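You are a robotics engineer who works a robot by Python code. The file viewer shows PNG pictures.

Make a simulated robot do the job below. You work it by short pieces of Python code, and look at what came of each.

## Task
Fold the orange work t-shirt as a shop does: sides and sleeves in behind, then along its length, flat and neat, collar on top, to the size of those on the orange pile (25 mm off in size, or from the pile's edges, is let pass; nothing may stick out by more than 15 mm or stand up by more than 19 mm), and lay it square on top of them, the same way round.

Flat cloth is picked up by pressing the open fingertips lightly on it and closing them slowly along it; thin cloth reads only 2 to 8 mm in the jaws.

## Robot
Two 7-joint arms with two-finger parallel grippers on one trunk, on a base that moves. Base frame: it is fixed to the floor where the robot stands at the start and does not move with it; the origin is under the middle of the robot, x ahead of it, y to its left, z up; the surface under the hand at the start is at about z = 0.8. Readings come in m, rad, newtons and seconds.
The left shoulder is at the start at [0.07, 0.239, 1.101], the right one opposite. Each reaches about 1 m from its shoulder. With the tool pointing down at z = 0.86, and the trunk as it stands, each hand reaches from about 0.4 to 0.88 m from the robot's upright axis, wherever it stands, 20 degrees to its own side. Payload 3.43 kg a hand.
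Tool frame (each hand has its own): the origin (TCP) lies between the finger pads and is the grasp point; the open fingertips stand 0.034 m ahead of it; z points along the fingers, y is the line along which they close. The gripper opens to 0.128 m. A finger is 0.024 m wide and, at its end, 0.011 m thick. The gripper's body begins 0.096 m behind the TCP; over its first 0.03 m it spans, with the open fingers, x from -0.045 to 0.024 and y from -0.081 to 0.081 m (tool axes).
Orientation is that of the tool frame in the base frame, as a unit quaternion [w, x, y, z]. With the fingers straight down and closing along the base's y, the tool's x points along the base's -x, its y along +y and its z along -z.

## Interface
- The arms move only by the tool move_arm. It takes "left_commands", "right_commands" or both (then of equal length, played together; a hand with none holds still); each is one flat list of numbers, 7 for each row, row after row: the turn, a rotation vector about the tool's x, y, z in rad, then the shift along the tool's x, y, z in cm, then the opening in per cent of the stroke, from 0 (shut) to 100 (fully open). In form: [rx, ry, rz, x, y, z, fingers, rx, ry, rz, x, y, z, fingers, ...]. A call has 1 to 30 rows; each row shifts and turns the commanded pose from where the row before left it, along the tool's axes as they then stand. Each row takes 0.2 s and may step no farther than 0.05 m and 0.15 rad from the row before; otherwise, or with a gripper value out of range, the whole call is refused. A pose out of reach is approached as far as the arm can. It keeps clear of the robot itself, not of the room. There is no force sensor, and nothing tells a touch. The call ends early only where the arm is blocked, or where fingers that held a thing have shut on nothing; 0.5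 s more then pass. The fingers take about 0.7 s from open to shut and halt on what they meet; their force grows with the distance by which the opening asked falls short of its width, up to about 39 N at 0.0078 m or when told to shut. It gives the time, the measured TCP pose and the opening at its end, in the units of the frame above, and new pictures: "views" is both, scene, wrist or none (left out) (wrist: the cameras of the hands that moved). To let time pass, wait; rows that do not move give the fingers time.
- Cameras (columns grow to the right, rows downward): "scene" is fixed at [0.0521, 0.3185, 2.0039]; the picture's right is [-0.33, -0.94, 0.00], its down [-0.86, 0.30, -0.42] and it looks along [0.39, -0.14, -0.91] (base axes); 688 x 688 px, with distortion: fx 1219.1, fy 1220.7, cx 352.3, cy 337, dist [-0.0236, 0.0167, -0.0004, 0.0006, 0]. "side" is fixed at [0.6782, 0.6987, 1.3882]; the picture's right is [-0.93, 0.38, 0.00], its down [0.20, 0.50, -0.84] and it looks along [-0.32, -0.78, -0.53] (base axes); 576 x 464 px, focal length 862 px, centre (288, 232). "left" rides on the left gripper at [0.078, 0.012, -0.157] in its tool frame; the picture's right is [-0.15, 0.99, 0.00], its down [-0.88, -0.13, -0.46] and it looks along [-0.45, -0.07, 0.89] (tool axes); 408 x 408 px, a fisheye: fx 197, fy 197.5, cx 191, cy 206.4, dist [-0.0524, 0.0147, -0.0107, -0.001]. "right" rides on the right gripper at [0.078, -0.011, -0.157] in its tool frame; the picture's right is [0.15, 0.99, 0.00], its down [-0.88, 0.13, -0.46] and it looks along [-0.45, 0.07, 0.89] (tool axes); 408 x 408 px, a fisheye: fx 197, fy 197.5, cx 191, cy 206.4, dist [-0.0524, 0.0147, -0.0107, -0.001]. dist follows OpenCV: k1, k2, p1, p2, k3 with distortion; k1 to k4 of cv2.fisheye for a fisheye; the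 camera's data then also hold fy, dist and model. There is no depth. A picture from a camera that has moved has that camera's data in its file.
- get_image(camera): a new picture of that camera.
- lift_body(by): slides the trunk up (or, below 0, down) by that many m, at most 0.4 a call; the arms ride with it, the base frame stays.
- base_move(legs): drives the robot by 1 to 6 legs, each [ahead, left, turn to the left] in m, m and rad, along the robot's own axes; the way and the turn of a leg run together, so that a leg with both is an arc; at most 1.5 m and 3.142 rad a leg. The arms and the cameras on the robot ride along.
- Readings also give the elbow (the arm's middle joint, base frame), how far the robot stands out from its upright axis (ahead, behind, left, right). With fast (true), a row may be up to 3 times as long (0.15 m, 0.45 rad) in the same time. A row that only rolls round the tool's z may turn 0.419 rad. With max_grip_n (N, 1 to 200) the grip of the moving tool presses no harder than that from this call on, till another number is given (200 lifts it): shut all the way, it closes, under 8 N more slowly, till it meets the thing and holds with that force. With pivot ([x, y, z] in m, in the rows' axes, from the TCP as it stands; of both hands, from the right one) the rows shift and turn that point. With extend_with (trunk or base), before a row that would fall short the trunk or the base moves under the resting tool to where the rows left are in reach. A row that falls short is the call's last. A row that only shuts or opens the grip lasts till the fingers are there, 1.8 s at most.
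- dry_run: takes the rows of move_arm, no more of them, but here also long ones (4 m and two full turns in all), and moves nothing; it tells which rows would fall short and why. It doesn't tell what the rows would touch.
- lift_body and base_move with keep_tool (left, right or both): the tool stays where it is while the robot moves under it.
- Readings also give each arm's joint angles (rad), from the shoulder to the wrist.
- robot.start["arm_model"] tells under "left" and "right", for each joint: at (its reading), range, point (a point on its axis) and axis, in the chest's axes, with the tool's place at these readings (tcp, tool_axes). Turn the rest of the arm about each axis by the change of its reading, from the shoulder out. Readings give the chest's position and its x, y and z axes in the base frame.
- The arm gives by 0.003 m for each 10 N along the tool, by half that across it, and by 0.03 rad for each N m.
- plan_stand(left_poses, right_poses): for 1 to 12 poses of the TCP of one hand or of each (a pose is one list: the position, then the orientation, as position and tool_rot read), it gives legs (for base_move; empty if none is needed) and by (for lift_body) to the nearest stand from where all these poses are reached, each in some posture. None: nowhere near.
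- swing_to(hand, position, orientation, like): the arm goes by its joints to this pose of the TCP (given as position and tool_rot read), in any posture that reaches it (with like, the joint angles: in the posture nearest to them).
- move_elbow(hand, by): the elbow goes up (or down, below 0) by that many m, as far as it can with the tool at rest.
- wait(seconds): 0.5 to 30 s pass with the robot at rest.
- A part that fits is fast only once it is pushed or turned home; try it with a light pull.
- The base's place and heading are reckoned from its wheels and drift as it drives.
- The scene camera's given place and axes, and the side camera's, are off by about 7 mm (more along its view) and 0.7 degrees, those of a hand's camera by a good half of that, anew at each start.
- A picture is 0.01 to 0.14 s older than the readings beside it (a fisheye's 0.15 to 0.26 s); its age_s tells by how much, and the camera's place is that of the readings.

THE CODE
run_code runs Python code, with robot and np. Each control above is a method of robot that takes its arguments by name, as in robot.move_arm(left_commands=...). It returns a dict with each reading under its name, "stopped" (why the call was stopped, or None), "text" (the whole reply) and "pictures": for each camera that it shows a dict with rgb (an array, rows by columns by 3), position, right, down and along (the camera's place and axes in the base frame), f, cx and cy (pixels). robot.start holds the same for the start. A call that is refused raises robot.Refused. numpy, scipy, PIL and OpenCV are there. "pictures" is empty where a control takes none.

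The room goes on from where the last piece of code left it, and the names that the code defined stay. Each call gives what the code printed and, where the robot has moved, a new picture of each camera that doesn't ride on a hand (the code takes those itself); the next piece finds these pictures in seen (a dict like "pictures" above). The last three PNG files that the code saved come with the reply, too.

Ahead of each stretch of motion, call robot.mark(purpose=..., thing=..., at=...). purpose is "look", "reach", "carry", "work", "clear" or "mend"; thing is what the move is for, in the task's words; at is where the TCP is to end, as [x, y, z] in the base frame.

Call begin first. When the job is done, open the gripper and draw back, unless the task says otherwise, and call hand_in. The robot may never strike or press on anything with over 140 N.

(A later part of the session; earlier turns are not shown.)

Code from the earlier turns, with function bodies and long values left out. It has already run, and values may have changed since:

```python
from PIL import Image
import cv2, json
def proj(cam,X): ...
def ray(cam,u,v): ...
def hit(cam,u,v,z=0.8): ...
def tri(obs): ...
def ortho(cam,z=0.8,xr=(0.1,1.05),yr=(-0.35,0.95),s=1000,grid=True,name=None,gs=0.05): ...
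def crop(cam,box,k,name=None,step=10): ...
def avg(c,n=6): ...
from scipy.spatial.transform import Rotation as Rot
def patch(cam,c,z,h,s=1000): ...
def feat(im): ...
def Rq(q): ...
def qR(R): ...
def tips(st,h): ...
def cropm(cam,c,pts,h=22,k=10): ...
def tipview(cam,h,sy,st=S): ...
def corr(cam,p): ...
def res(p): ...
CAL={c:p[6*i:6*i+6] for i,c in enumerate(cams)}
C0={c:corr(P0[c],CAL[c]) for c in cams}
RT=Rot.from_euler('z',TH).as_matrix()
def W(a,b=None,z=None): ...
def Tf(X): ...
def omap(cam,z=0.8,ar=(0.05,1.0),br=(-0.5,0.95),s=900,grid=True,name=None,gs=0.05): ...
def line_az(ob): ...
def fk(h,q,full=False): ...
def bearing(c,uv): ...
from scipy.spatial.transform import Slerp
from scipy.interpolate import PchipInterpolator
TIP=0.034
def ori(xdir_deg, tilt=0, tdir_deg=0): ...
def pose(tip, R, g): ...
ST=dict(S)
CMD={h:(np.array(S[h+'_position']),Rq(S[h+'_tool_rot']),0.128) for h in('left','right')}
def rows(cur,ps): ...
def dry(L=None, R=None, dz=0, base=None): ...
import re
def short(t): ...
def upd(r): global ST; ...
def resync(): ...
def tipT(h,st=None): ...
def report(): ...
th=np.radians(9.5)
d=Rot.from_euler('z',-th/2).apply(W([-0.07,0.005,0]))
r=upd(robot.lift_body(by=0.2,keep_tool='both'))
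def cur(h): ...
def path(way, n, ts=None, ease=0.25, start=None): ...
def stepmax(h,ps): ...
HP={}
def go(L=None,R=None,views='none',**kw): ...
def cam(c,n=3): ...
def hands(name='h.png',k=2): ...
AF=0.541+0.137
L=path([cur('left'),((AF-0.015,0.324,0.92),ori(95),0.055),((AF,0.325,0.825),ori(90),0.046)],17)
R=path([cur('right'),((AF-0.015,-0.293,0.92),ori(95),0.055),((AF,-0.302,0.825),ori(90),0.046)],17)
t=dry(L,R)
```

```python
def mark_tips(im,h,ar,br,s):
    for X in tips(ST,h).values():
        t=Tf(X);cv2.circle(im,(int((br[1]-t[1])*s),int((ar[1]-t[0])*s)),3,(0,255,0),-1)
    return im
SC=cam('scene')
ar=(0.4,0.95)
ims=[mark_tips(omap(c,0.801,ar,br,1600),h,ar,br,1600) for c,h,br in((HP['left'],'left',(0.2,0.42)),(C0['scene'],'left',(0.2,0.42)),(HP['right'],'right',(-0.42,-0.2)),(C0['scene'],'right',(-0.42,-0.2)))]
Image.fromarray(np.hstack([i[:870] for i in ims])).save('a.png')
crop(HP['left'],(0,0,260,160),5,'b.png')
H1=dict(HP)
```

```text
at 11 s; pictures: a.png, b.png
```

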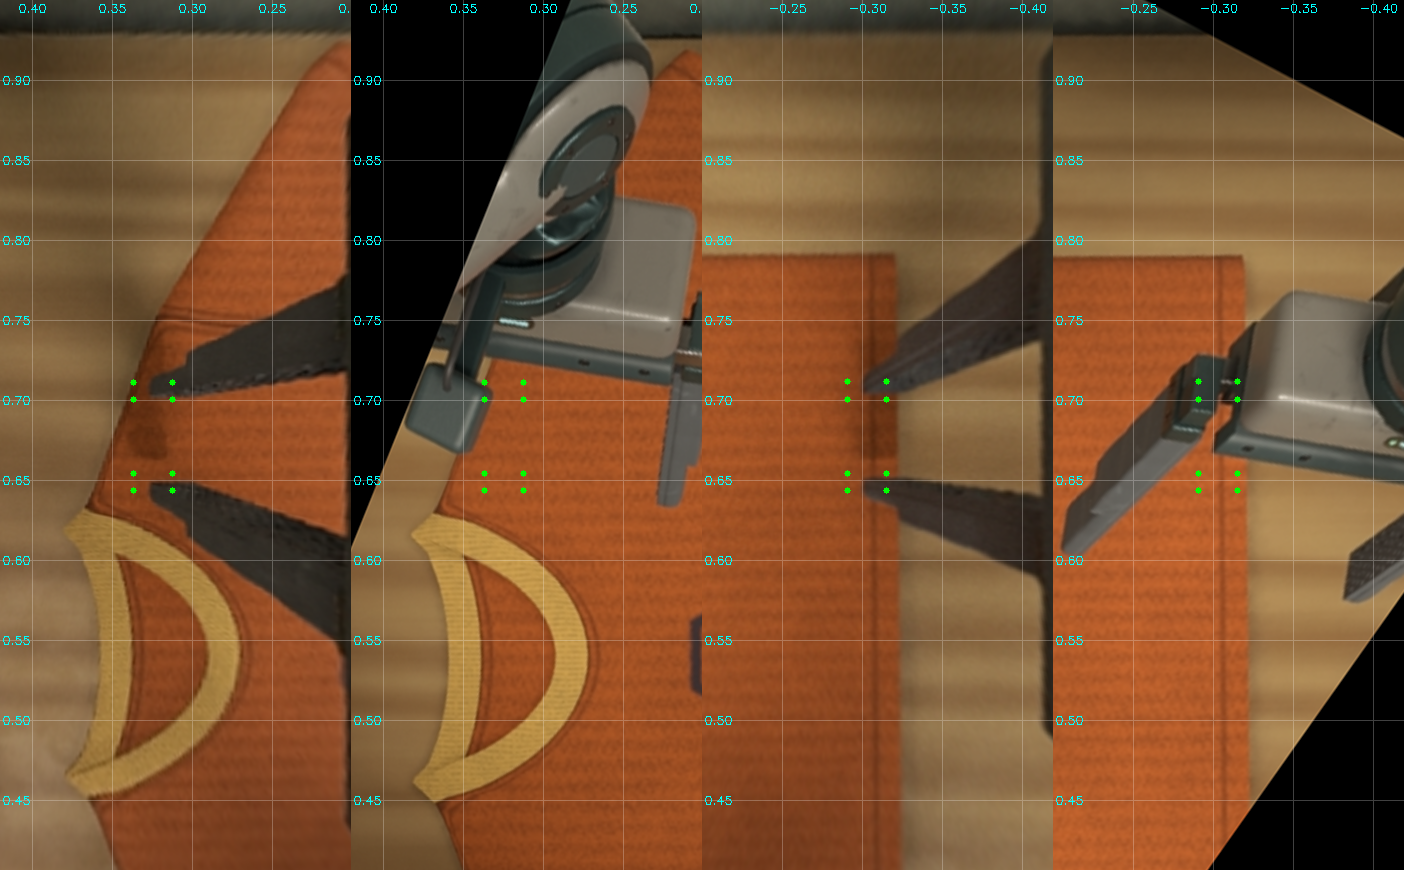

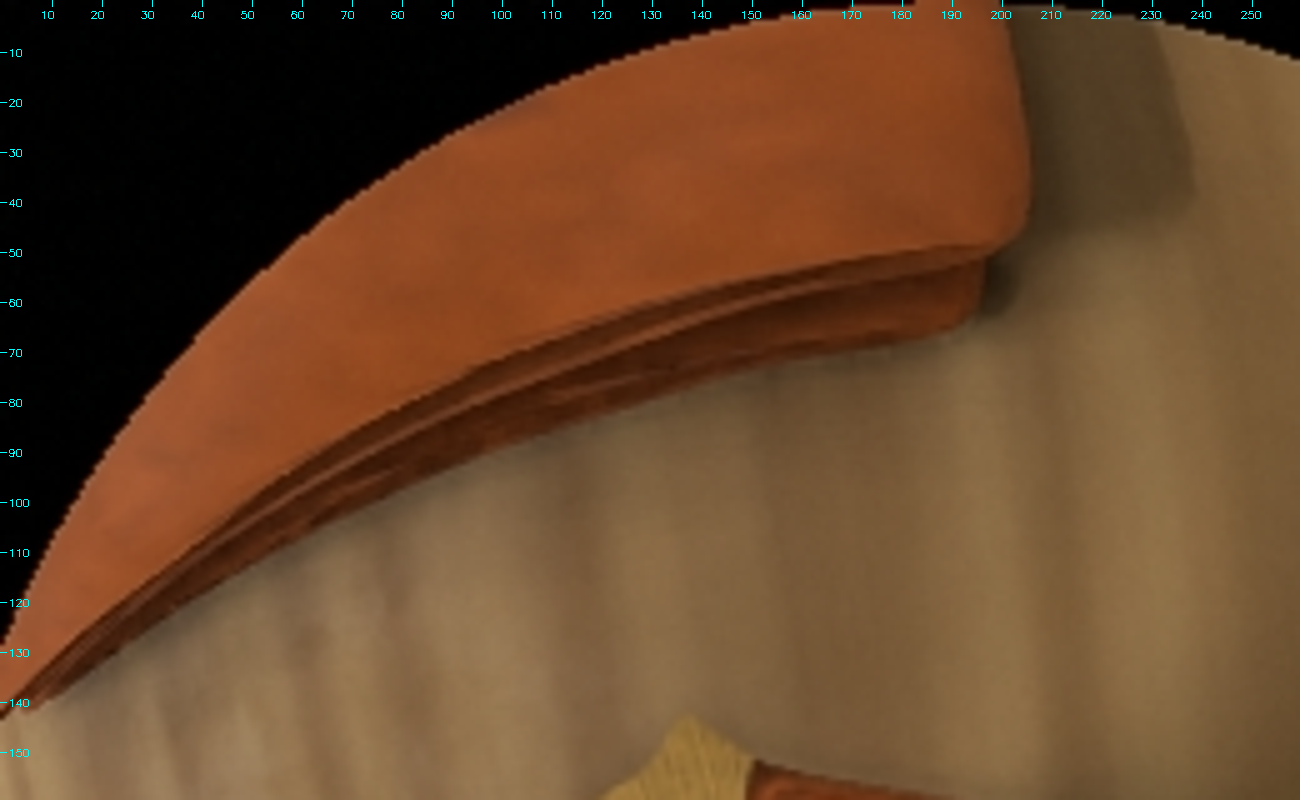

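```python
L=path([cur('left'),((AF+0.001,0.324,0.798),ori(90),0.046)],4,ease=0.5)
R=path([cur('right'),((AF+0.001,-0.302,0.798),ori(90),0.046)],4,ease=0.5)
go(L,R);hands()
```

```text
t 12.1 stopped None base [-0.0665, -0.0067, 0.169] chest [-0.0624, -0.0059, 1.3051]
left tip [0.6781 0.3233 0.8028] err mm [-1.  -0.7  4.8] rot [-0.    -0.003  0.003] w 0.0459 q [ 1.42  0.48 -2.02  0.93  1.78 -1.07 -1.14] elb [0.39 0.42 1.23]
right tip [ 0.6783 -0.3033  0.8028] err mm [-0.6 -1.2  4.8] rot [-0.003  0.    -0.   ] w 0.0462 q [ 1.33  0.5  -1.79  0.94 -1.55  1.18 -1.11] elb [ 0.38 -0.41  1.2 ]
at 12 s; pictures: scene, side, h.png
```

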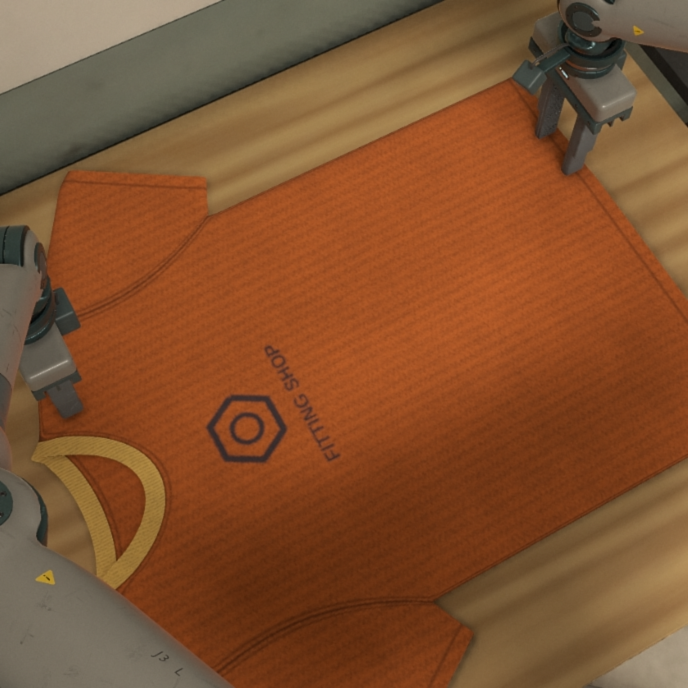

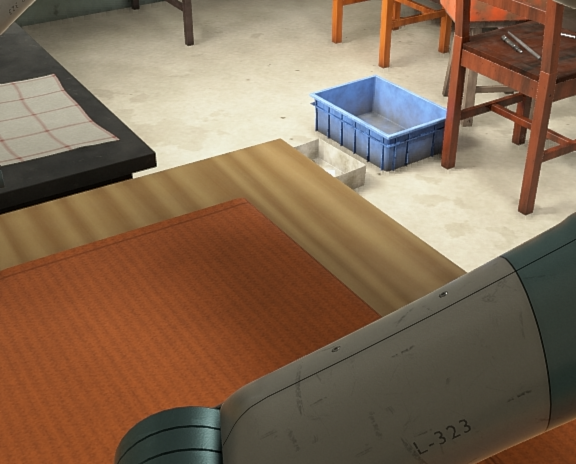

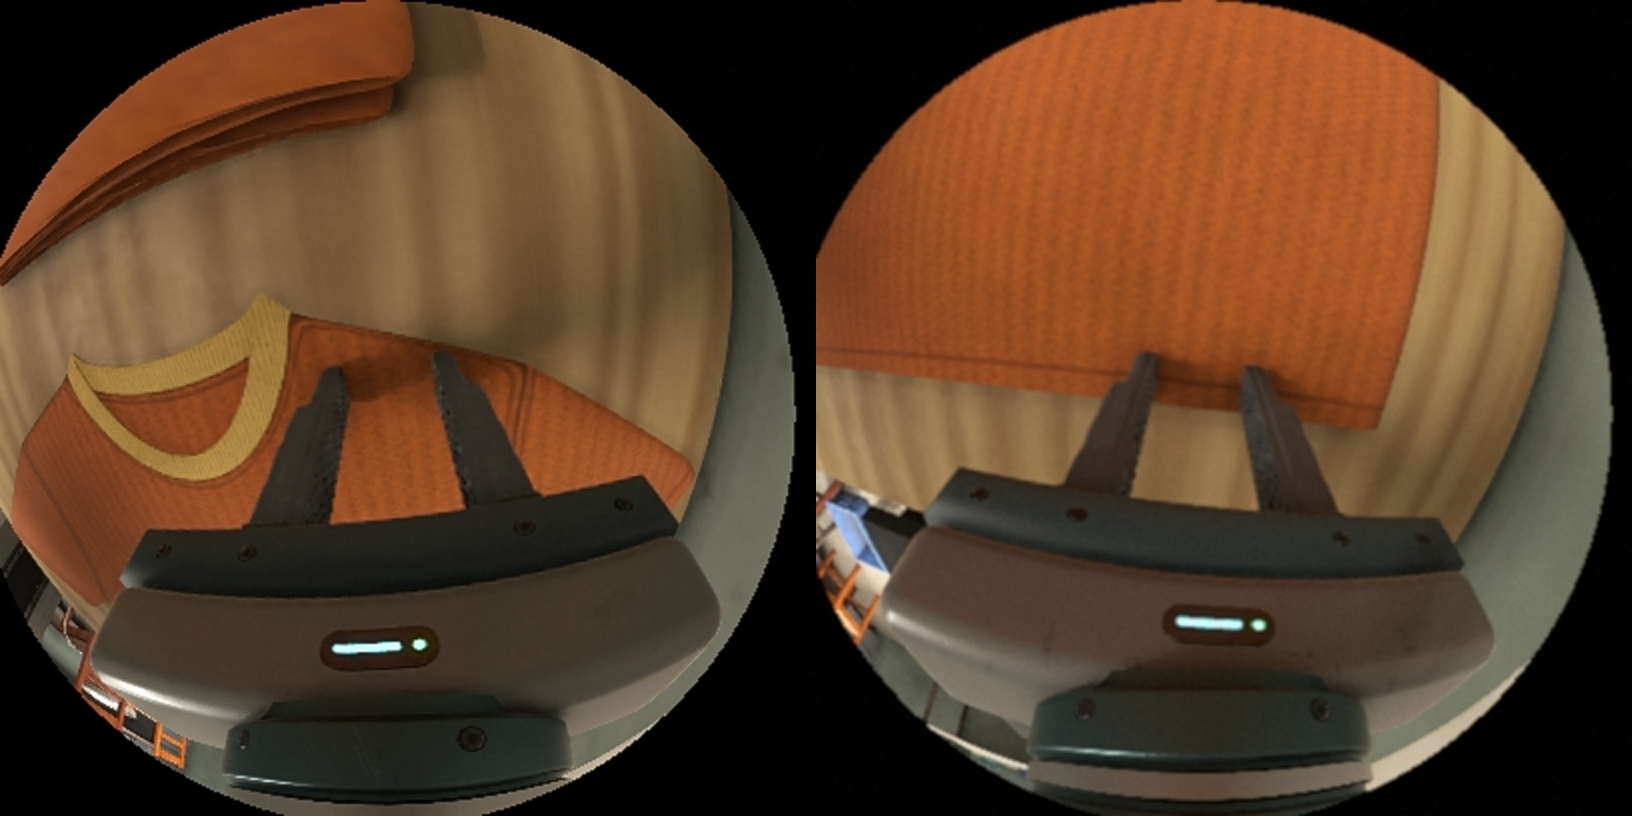

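```python
def grip_rows(h,gs): return [(CMD[h][0],CMD[h][1],g) for g in gs]
gs=[0.040,0.034,0.028,0.022,0.016,0.010,0.0,0.0]
go(grip_rows('left',gs),grip_rows('right',gs));hands()
```

```text
t 19.8 stopped None base [-0.0665, -0.0067, 0.169] chest [-0.0623, -0.006, 1.3049]
left tip [0.6783 0.323  0.8029] err mm [-0.7 -0.9  4.9] rot [-0.003  0.    -0.002] w 0.0041 q [ 1.42  0.48 -2.02  0.93  1.78 -1.07 -1.15] elb [0.39 0.42 1.23]
right tip [ 0.6787 -0.3029  0.8028] err mm [-0.4 -0.9  4.8] rot [-0.    -0.003  0.003] w 0.0041 q [ 1.33  0.5  -1.79  0.94 -1.55  1.17 -1.11] elb [ 0.38 -0.41  1.2 ]
at 20 s; pictures: scene, side, h.png
```

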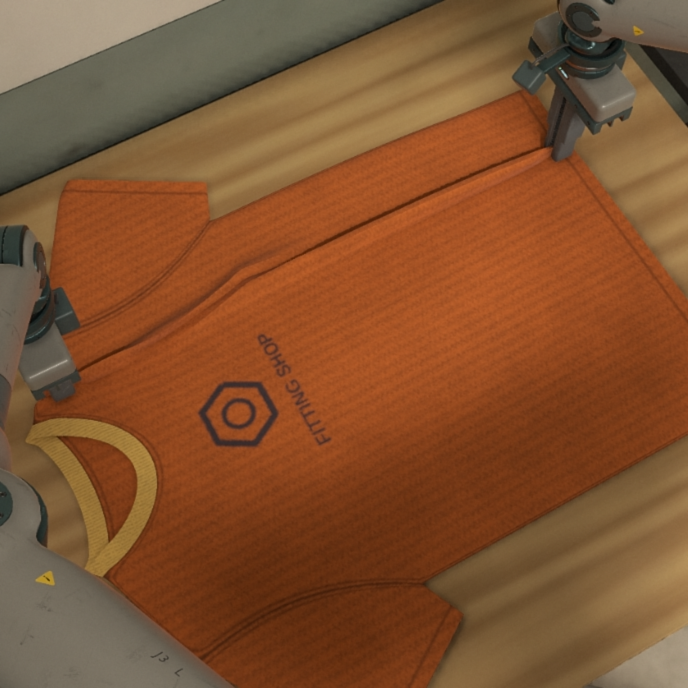

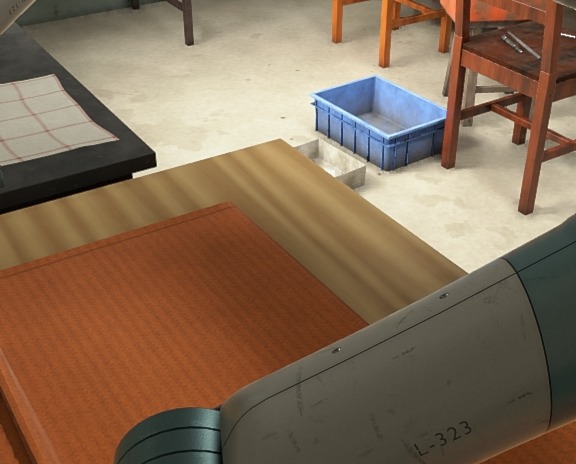

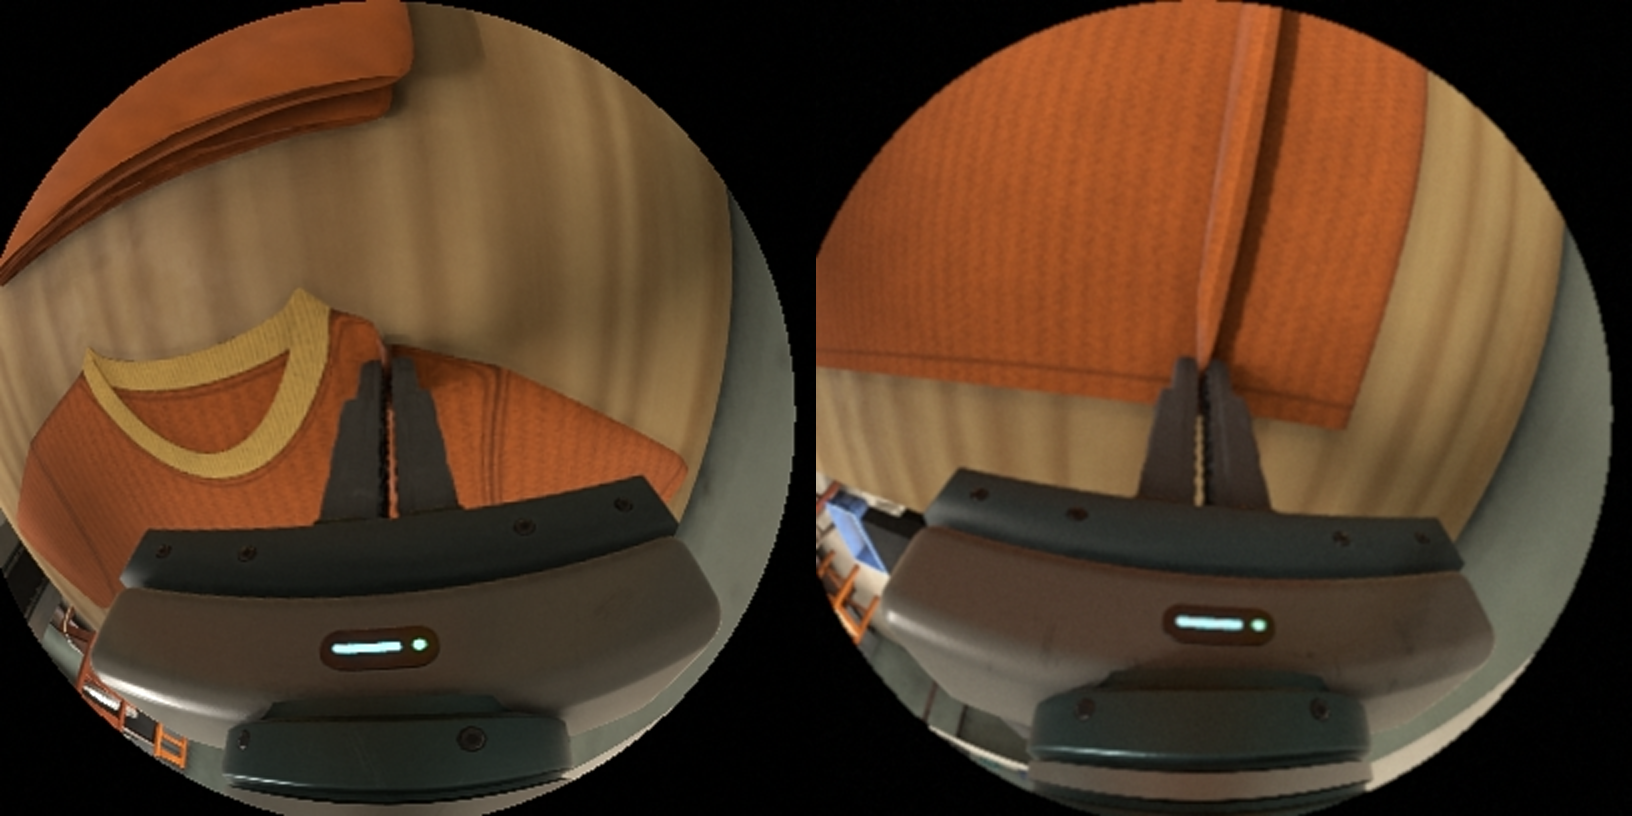

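```python
way=[(0.683,0.93,4),(0.73,1.15,22),(0.80,1.28,38),(0.86,1.335,46)]
BL,BR=0.325,-0.303
L=path([cur('left')]+[((a,BL,z),ori(90,t),0) for a,z,t in way],22)
R=path([cur('right')]+[((a,BR,z),ori(90,t),0) for a,z,t in way],22)
print(stepmax('left',L),stepmax('right',R));t=dry(L,R);print(t)
if t.startswith('every'):
    robot.mark(purpose='work',thing='orange work t-shirt',at=[float(v) for v in L[-1][0]])
    go(L,R);hands()
```

```text
(np.float64(0.063), np.float64(3.32)) (np.float64(0.063), np.float64(3.32))
every row is in reach
t 24.8 stopped None base [-0.0665, -0.0067, 0.169] chest [-0.0607, -0.0056, 1.301]
left tip [0.8585 0.325  1.3372] err mm [-1.5  0.2  2.2] rot [-0.005 -0.002 -0.003] w 0.0037 q [ 2.05  0.56 -1.9   1.04  1.57 -1.   -1.03] elb [0.34 0.44 1.47]
right tip [ 0.8587 -0.3034  1.3375] err mm [-1.3 -0.5  2.5] rot [ 0.    -0.001  0.004] w 0.0041 q [ 1.92  0.56 -1.61  1.05 -1.78  1.14 -1.03] elb [ 0.36 -0.43  1.43]
at 25 s; pictures: scene, side, h.png
```

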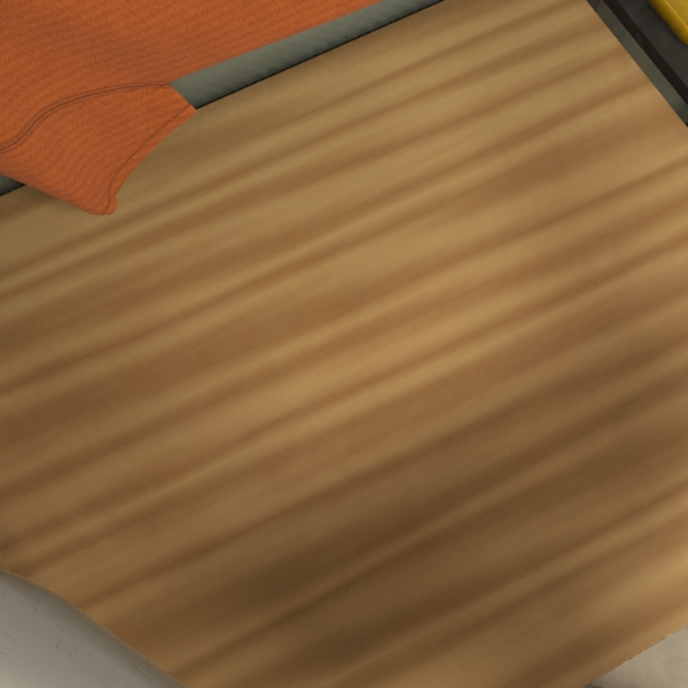

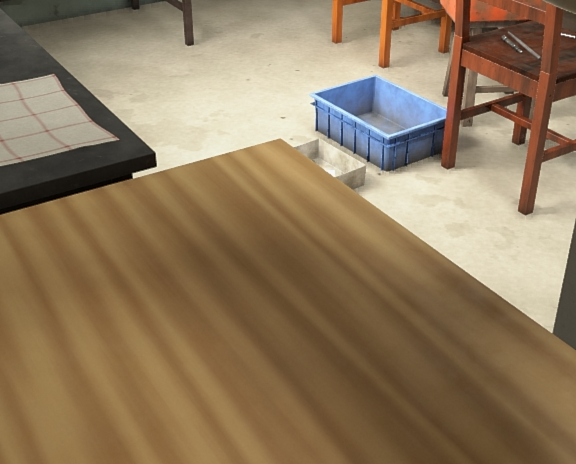

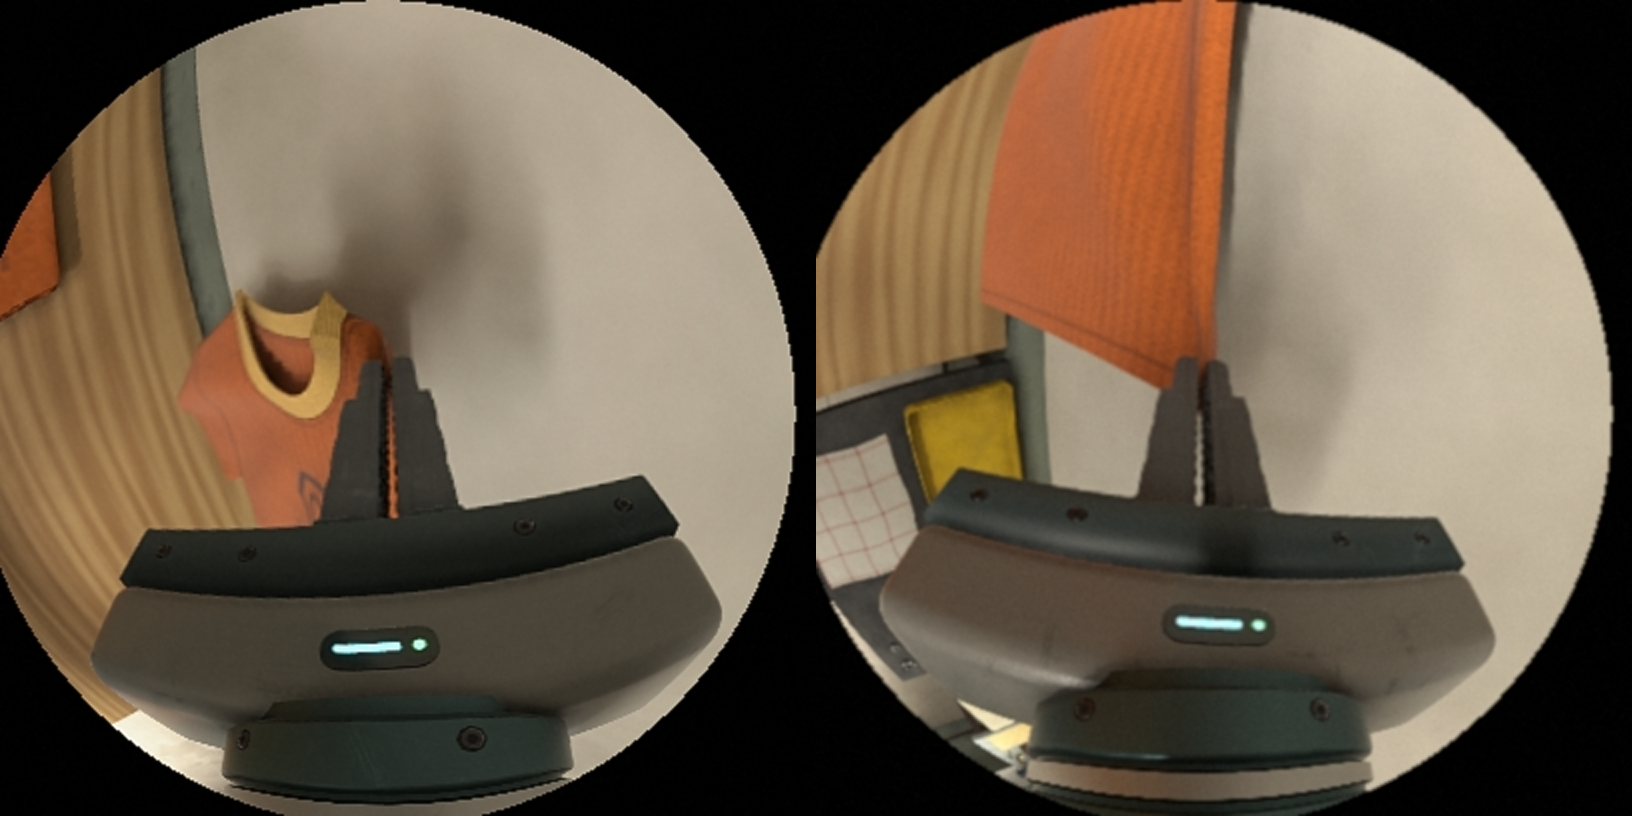

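```python
hands();SC=cam('scene')
Image.fromarray(np.hstack([crop(HP['left'],(80,130,220,270),6),crop(HP['right'],(80,80,220,220),6)])).save('a.png')
crop(SC,(0,0,300,240),4,'b.png',step=20)
print(robot.get_image(camera='scene')['text'])
```

```text
taken
at 27 s; pictures: h.png, a.png, b.png
```

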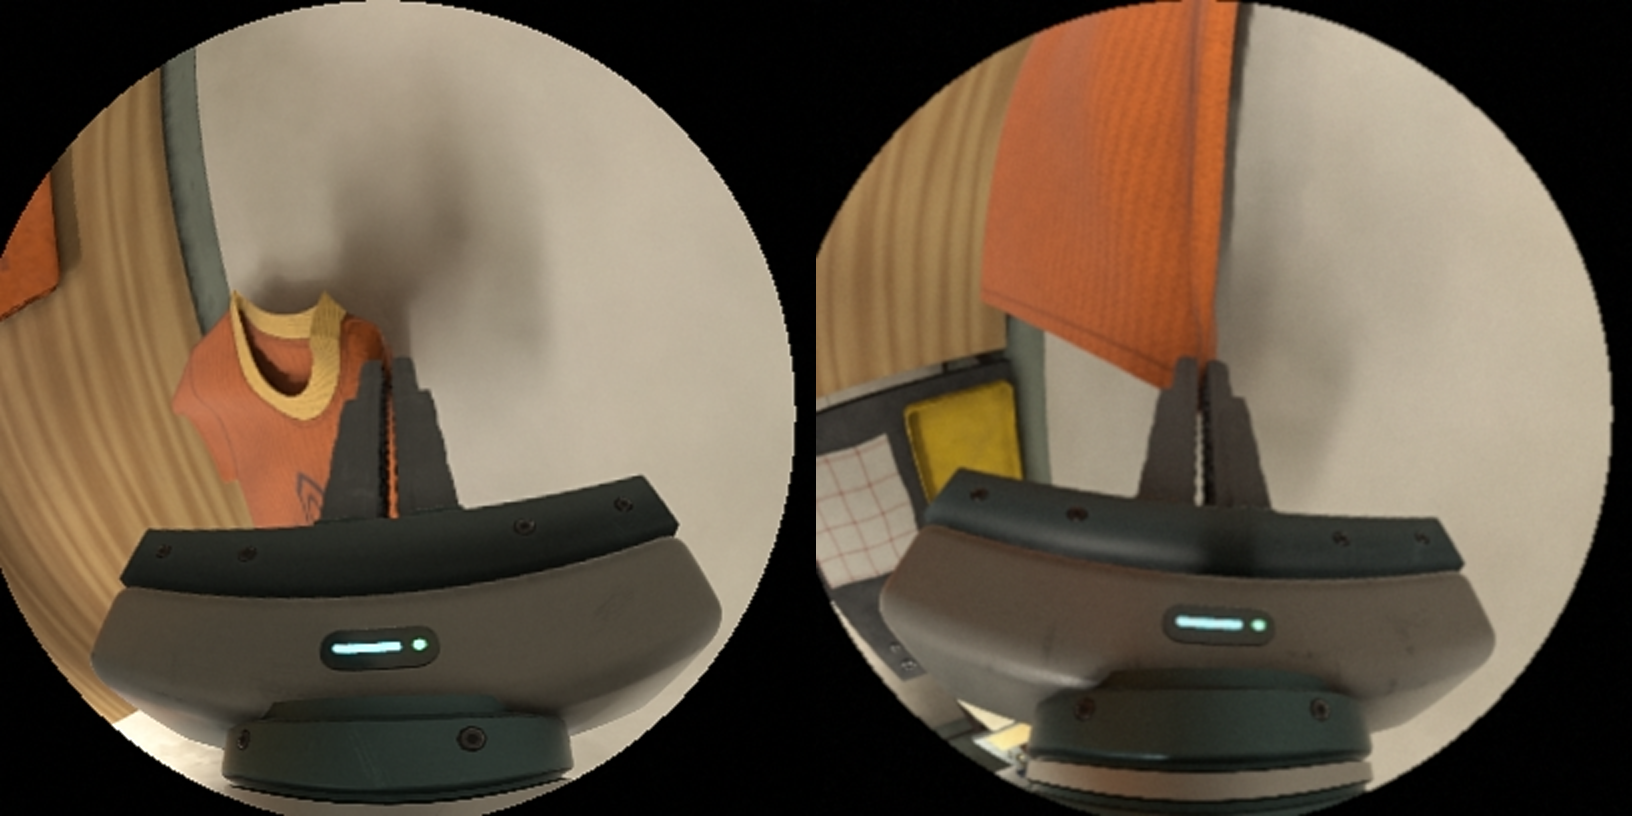

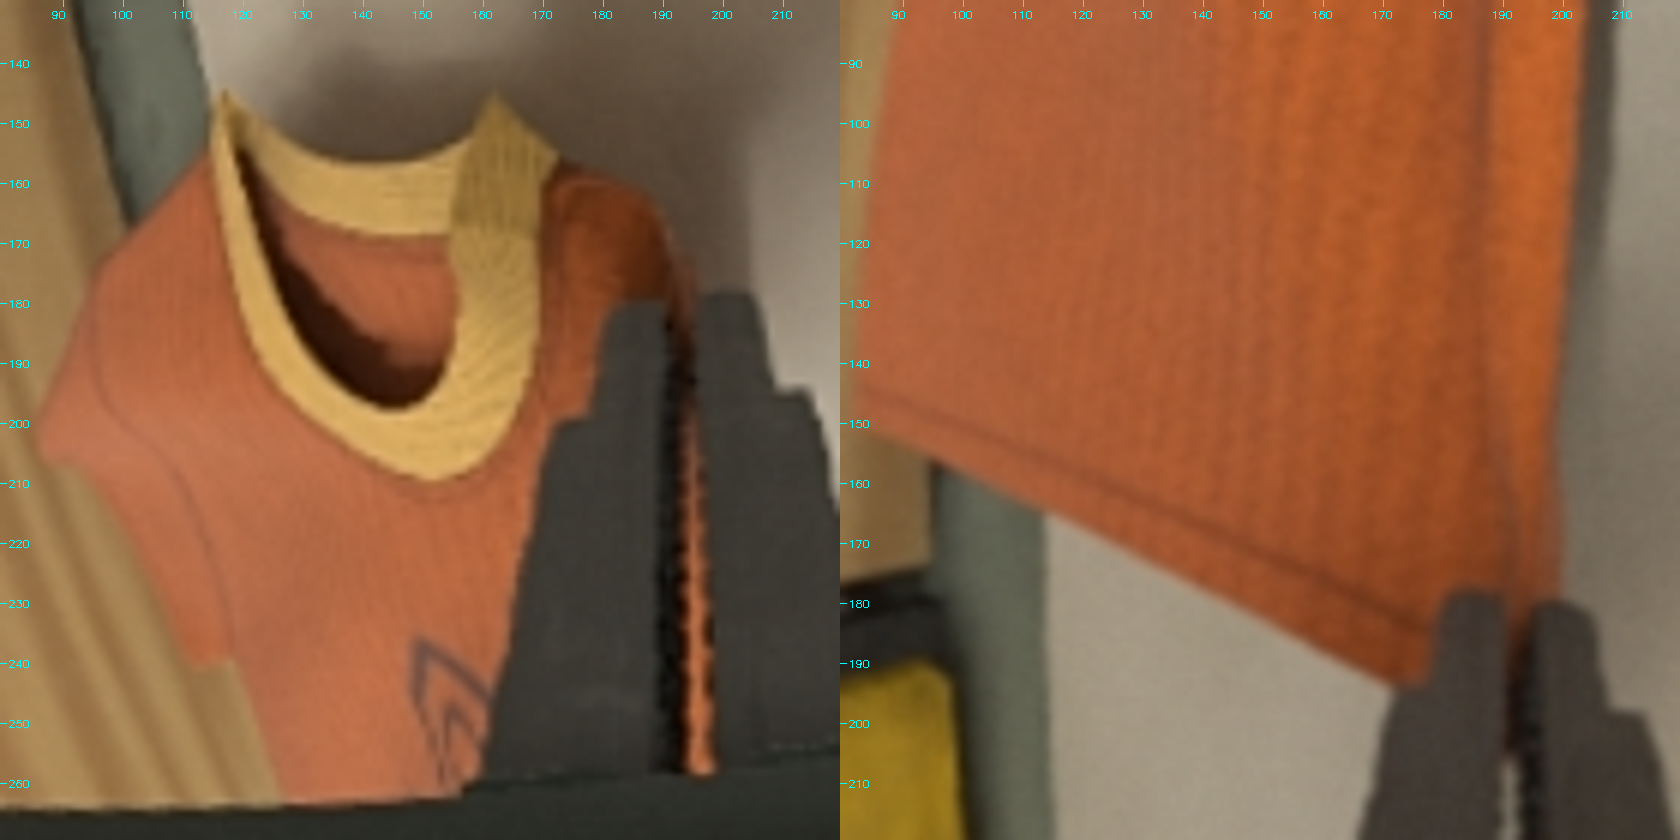

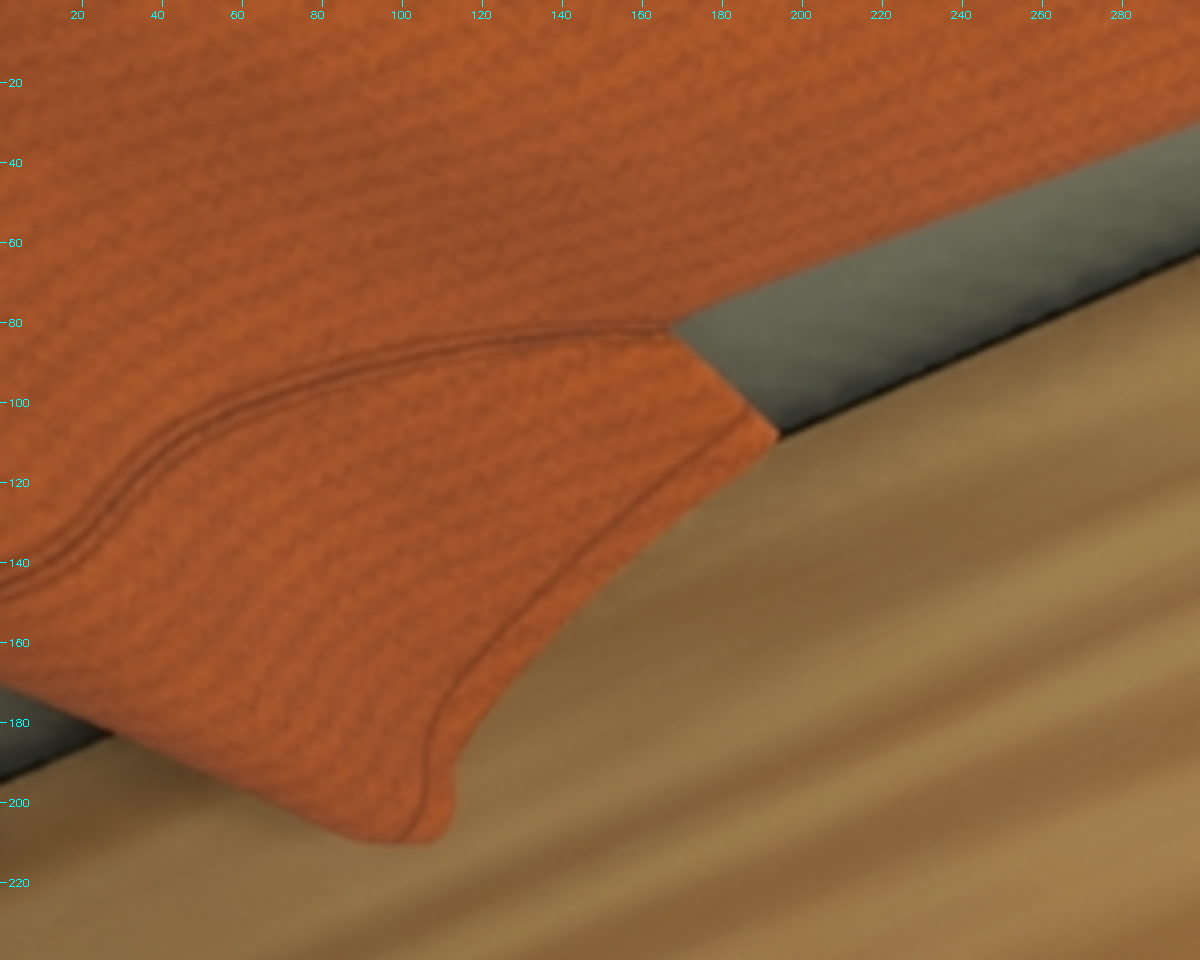

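```python
for nm,s_,l_ in[('tip',(108,209),(86,205.5)),('pit',(167,82),(118.3,239.5)),('cuff',(195,108),(112,241))]:
    X,e=tri([(SC,*s_),(HP['left'],*l_)]);print(nm,np.round(Tf(X),3),e)
print('tip if on table',Tf(hit(SC,105,210,0.803)),Tf(hit(HP['left'],86,205.5,0.803)))
d=Tf(ray(HP['right'],83,150));o=Tf(HP['right']['position']);print('hem corner',o+d*(-0.321-o[1])/d[1])
s2=cam('scene',1);print(np.abs(s2['rgb'].astype(int)-seen['scene']['rgb'])[150:230,50:150].mean())
Image.fromarray(np.hstack([crop(seen['scene'],(0,100,200,240),4),crop(s2,(0,100,200,240),4)])).save('b.png')
```

```text
tip [0.831 0.193 0.836] [array([ 0.9, -1.4]), array([-0.4, -0.3])]
pit [0.864 0.089 0.96 ] [array([ 0.4, -1.6]), array([-0.5, -0.2])]
cuff [0.854 0.067 0.913] [array([ 0.5, -1.6]), array([-0.5, -0.2])]
tip if on table [0.85026642 0.19486674 0.803     ] [0.83696642 0.18011039 0.803     ]
hem corner [ 0.83575885 -0.321       1.00295178]
4.075708333333333
at 27 s; pictures: b.png
```

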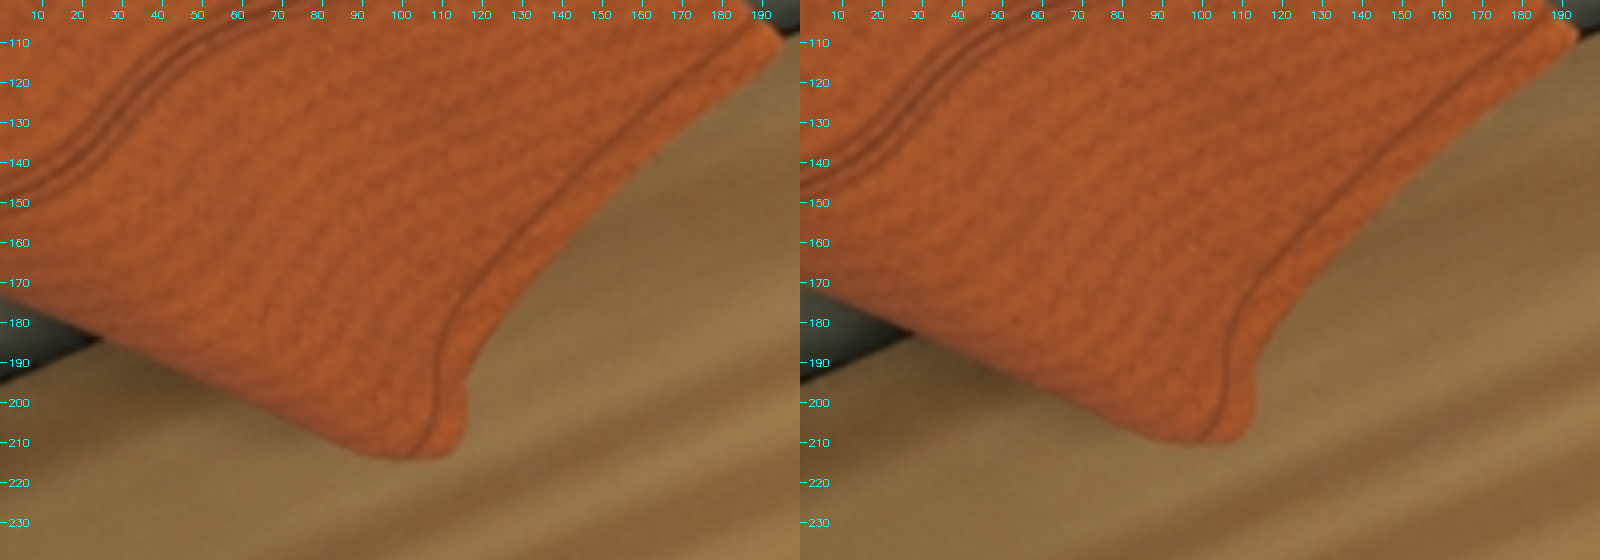

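```python
way=[(0.825,1.304,43),(0.75,1.243,36),(0.60,1.088,27),(0.45,0.933,24),(0.365,0.842,24),(0.325,0.811,25)]
L=path([cur('left')]+[((a,BL,z),ori(90,t),0) for a,z,t in way],30,ease=0.15)
R=path([cur('right')]+[((a,BR,z),ori(90,t),0) for a,z,t in way],30,ease=0.15)
print(stepmax('left',L),stepmax('right',R));t=dry(L,R);print(t)
if t.startswith('every'):
    robot.mark(purpose='work',thing='orange work t-shirt',at=[float(v) for v in L[-1][0]])
    go(L,R);hands()
```

```text
(np.float64(0.036), np.float64(2.85)) (np.float64(0.036), np.float64(2.85))
every row is in reach
t 34.4 stopped None base [-0.0665, -0.0067, 0.169] chest [-0.0648, -0.0064, 1.3008]
left tip [0.3235 0.3242 0.8128] err mm [-1.5 -0.9  1.8] rot [0.001 0.001 0.003] w 0.0037 q [ 1.2   1.15 -2.17  2.46  0.22 -1.21  0.16] elb [0.18 0.62 1.21]
right tip [ 0.3239 -0.3032  0.8118] err mm [-1.1 -0.1  0.8] rot [-0.     0.    -0.001] w 0.0041 q [ 0.63  1.18 -1.49  2.47 -2.86  1.31 -0.1 ] elb [ 0.12 -0.62  1.14]
at 34 s; pictures: scene, side, h.png
```

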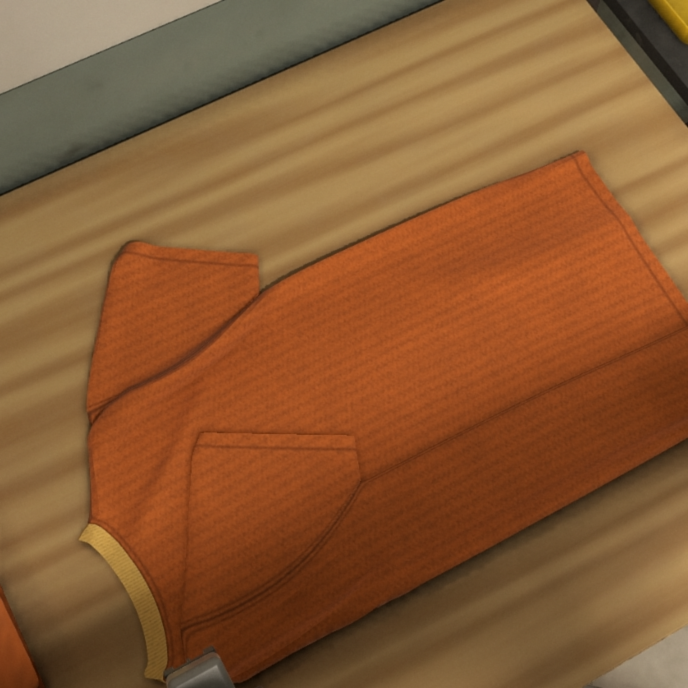

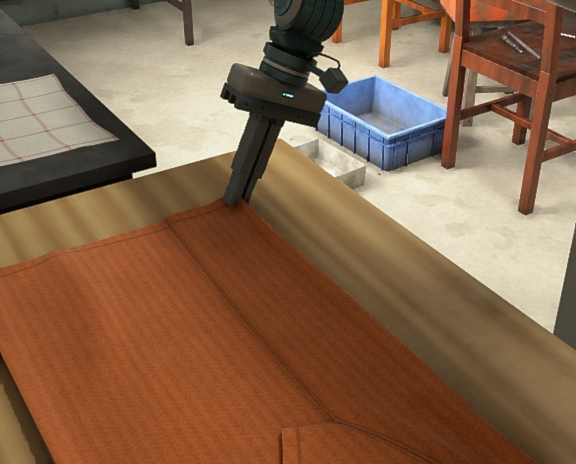

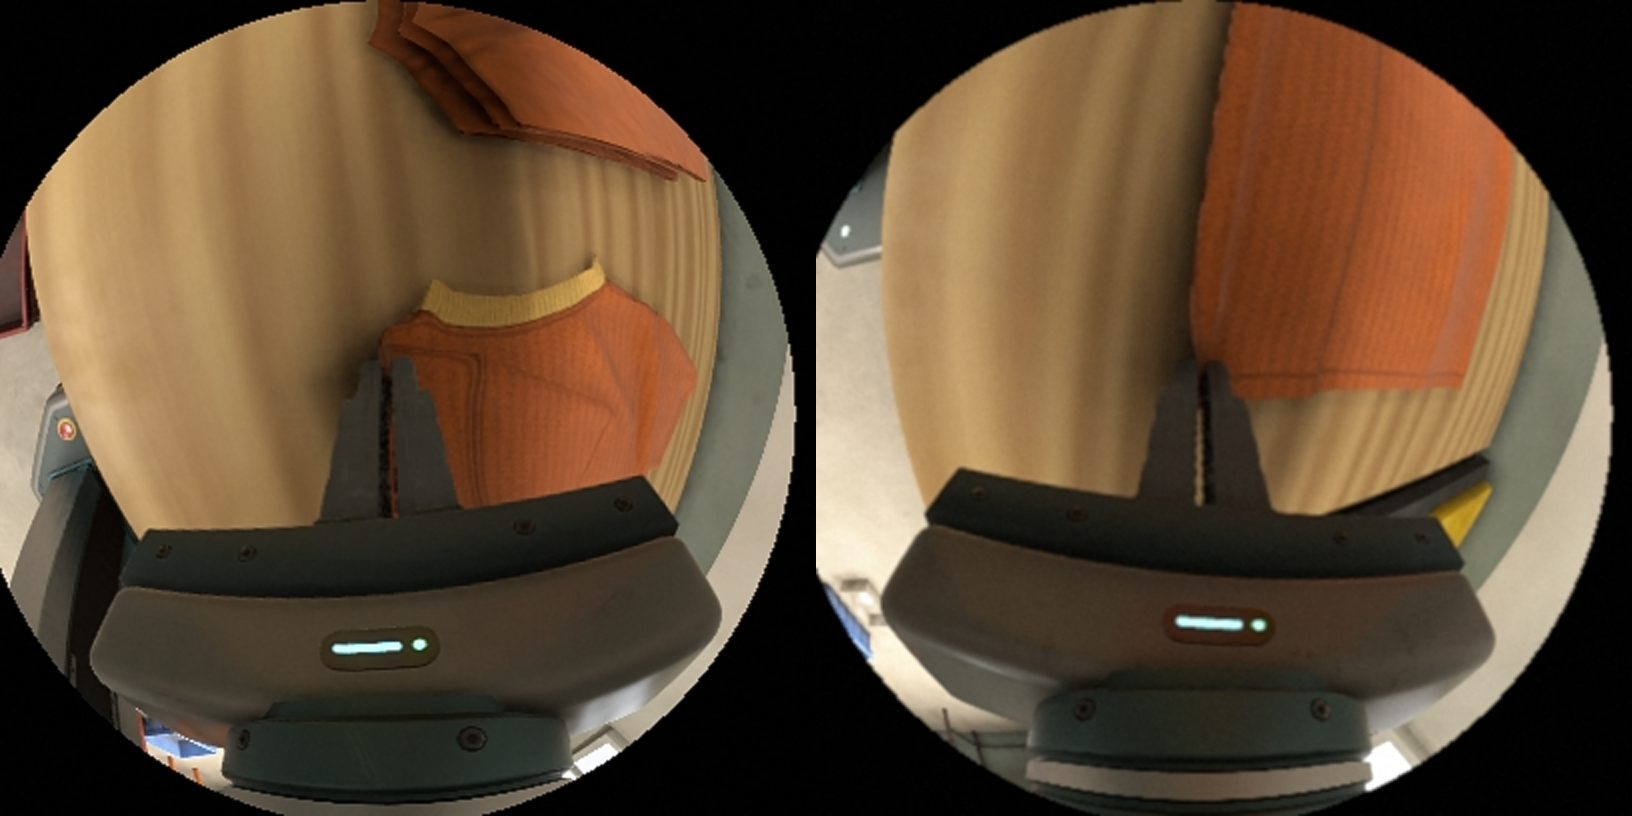

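```python
SC=cam('scene');SD=cam('side')
omap(SC,0.804,(0.25,0.9),(-0.4,0.45),1600,name='a.png')
omap(SD,0.804,(0.25,0.9),(-0.4,0.45),1600,name='b.png')
crop(SC,(60,200,400,480),4,'c.png',step=20)
```

```text
at 34 s; pictures: a.png, b.png, c.png
```

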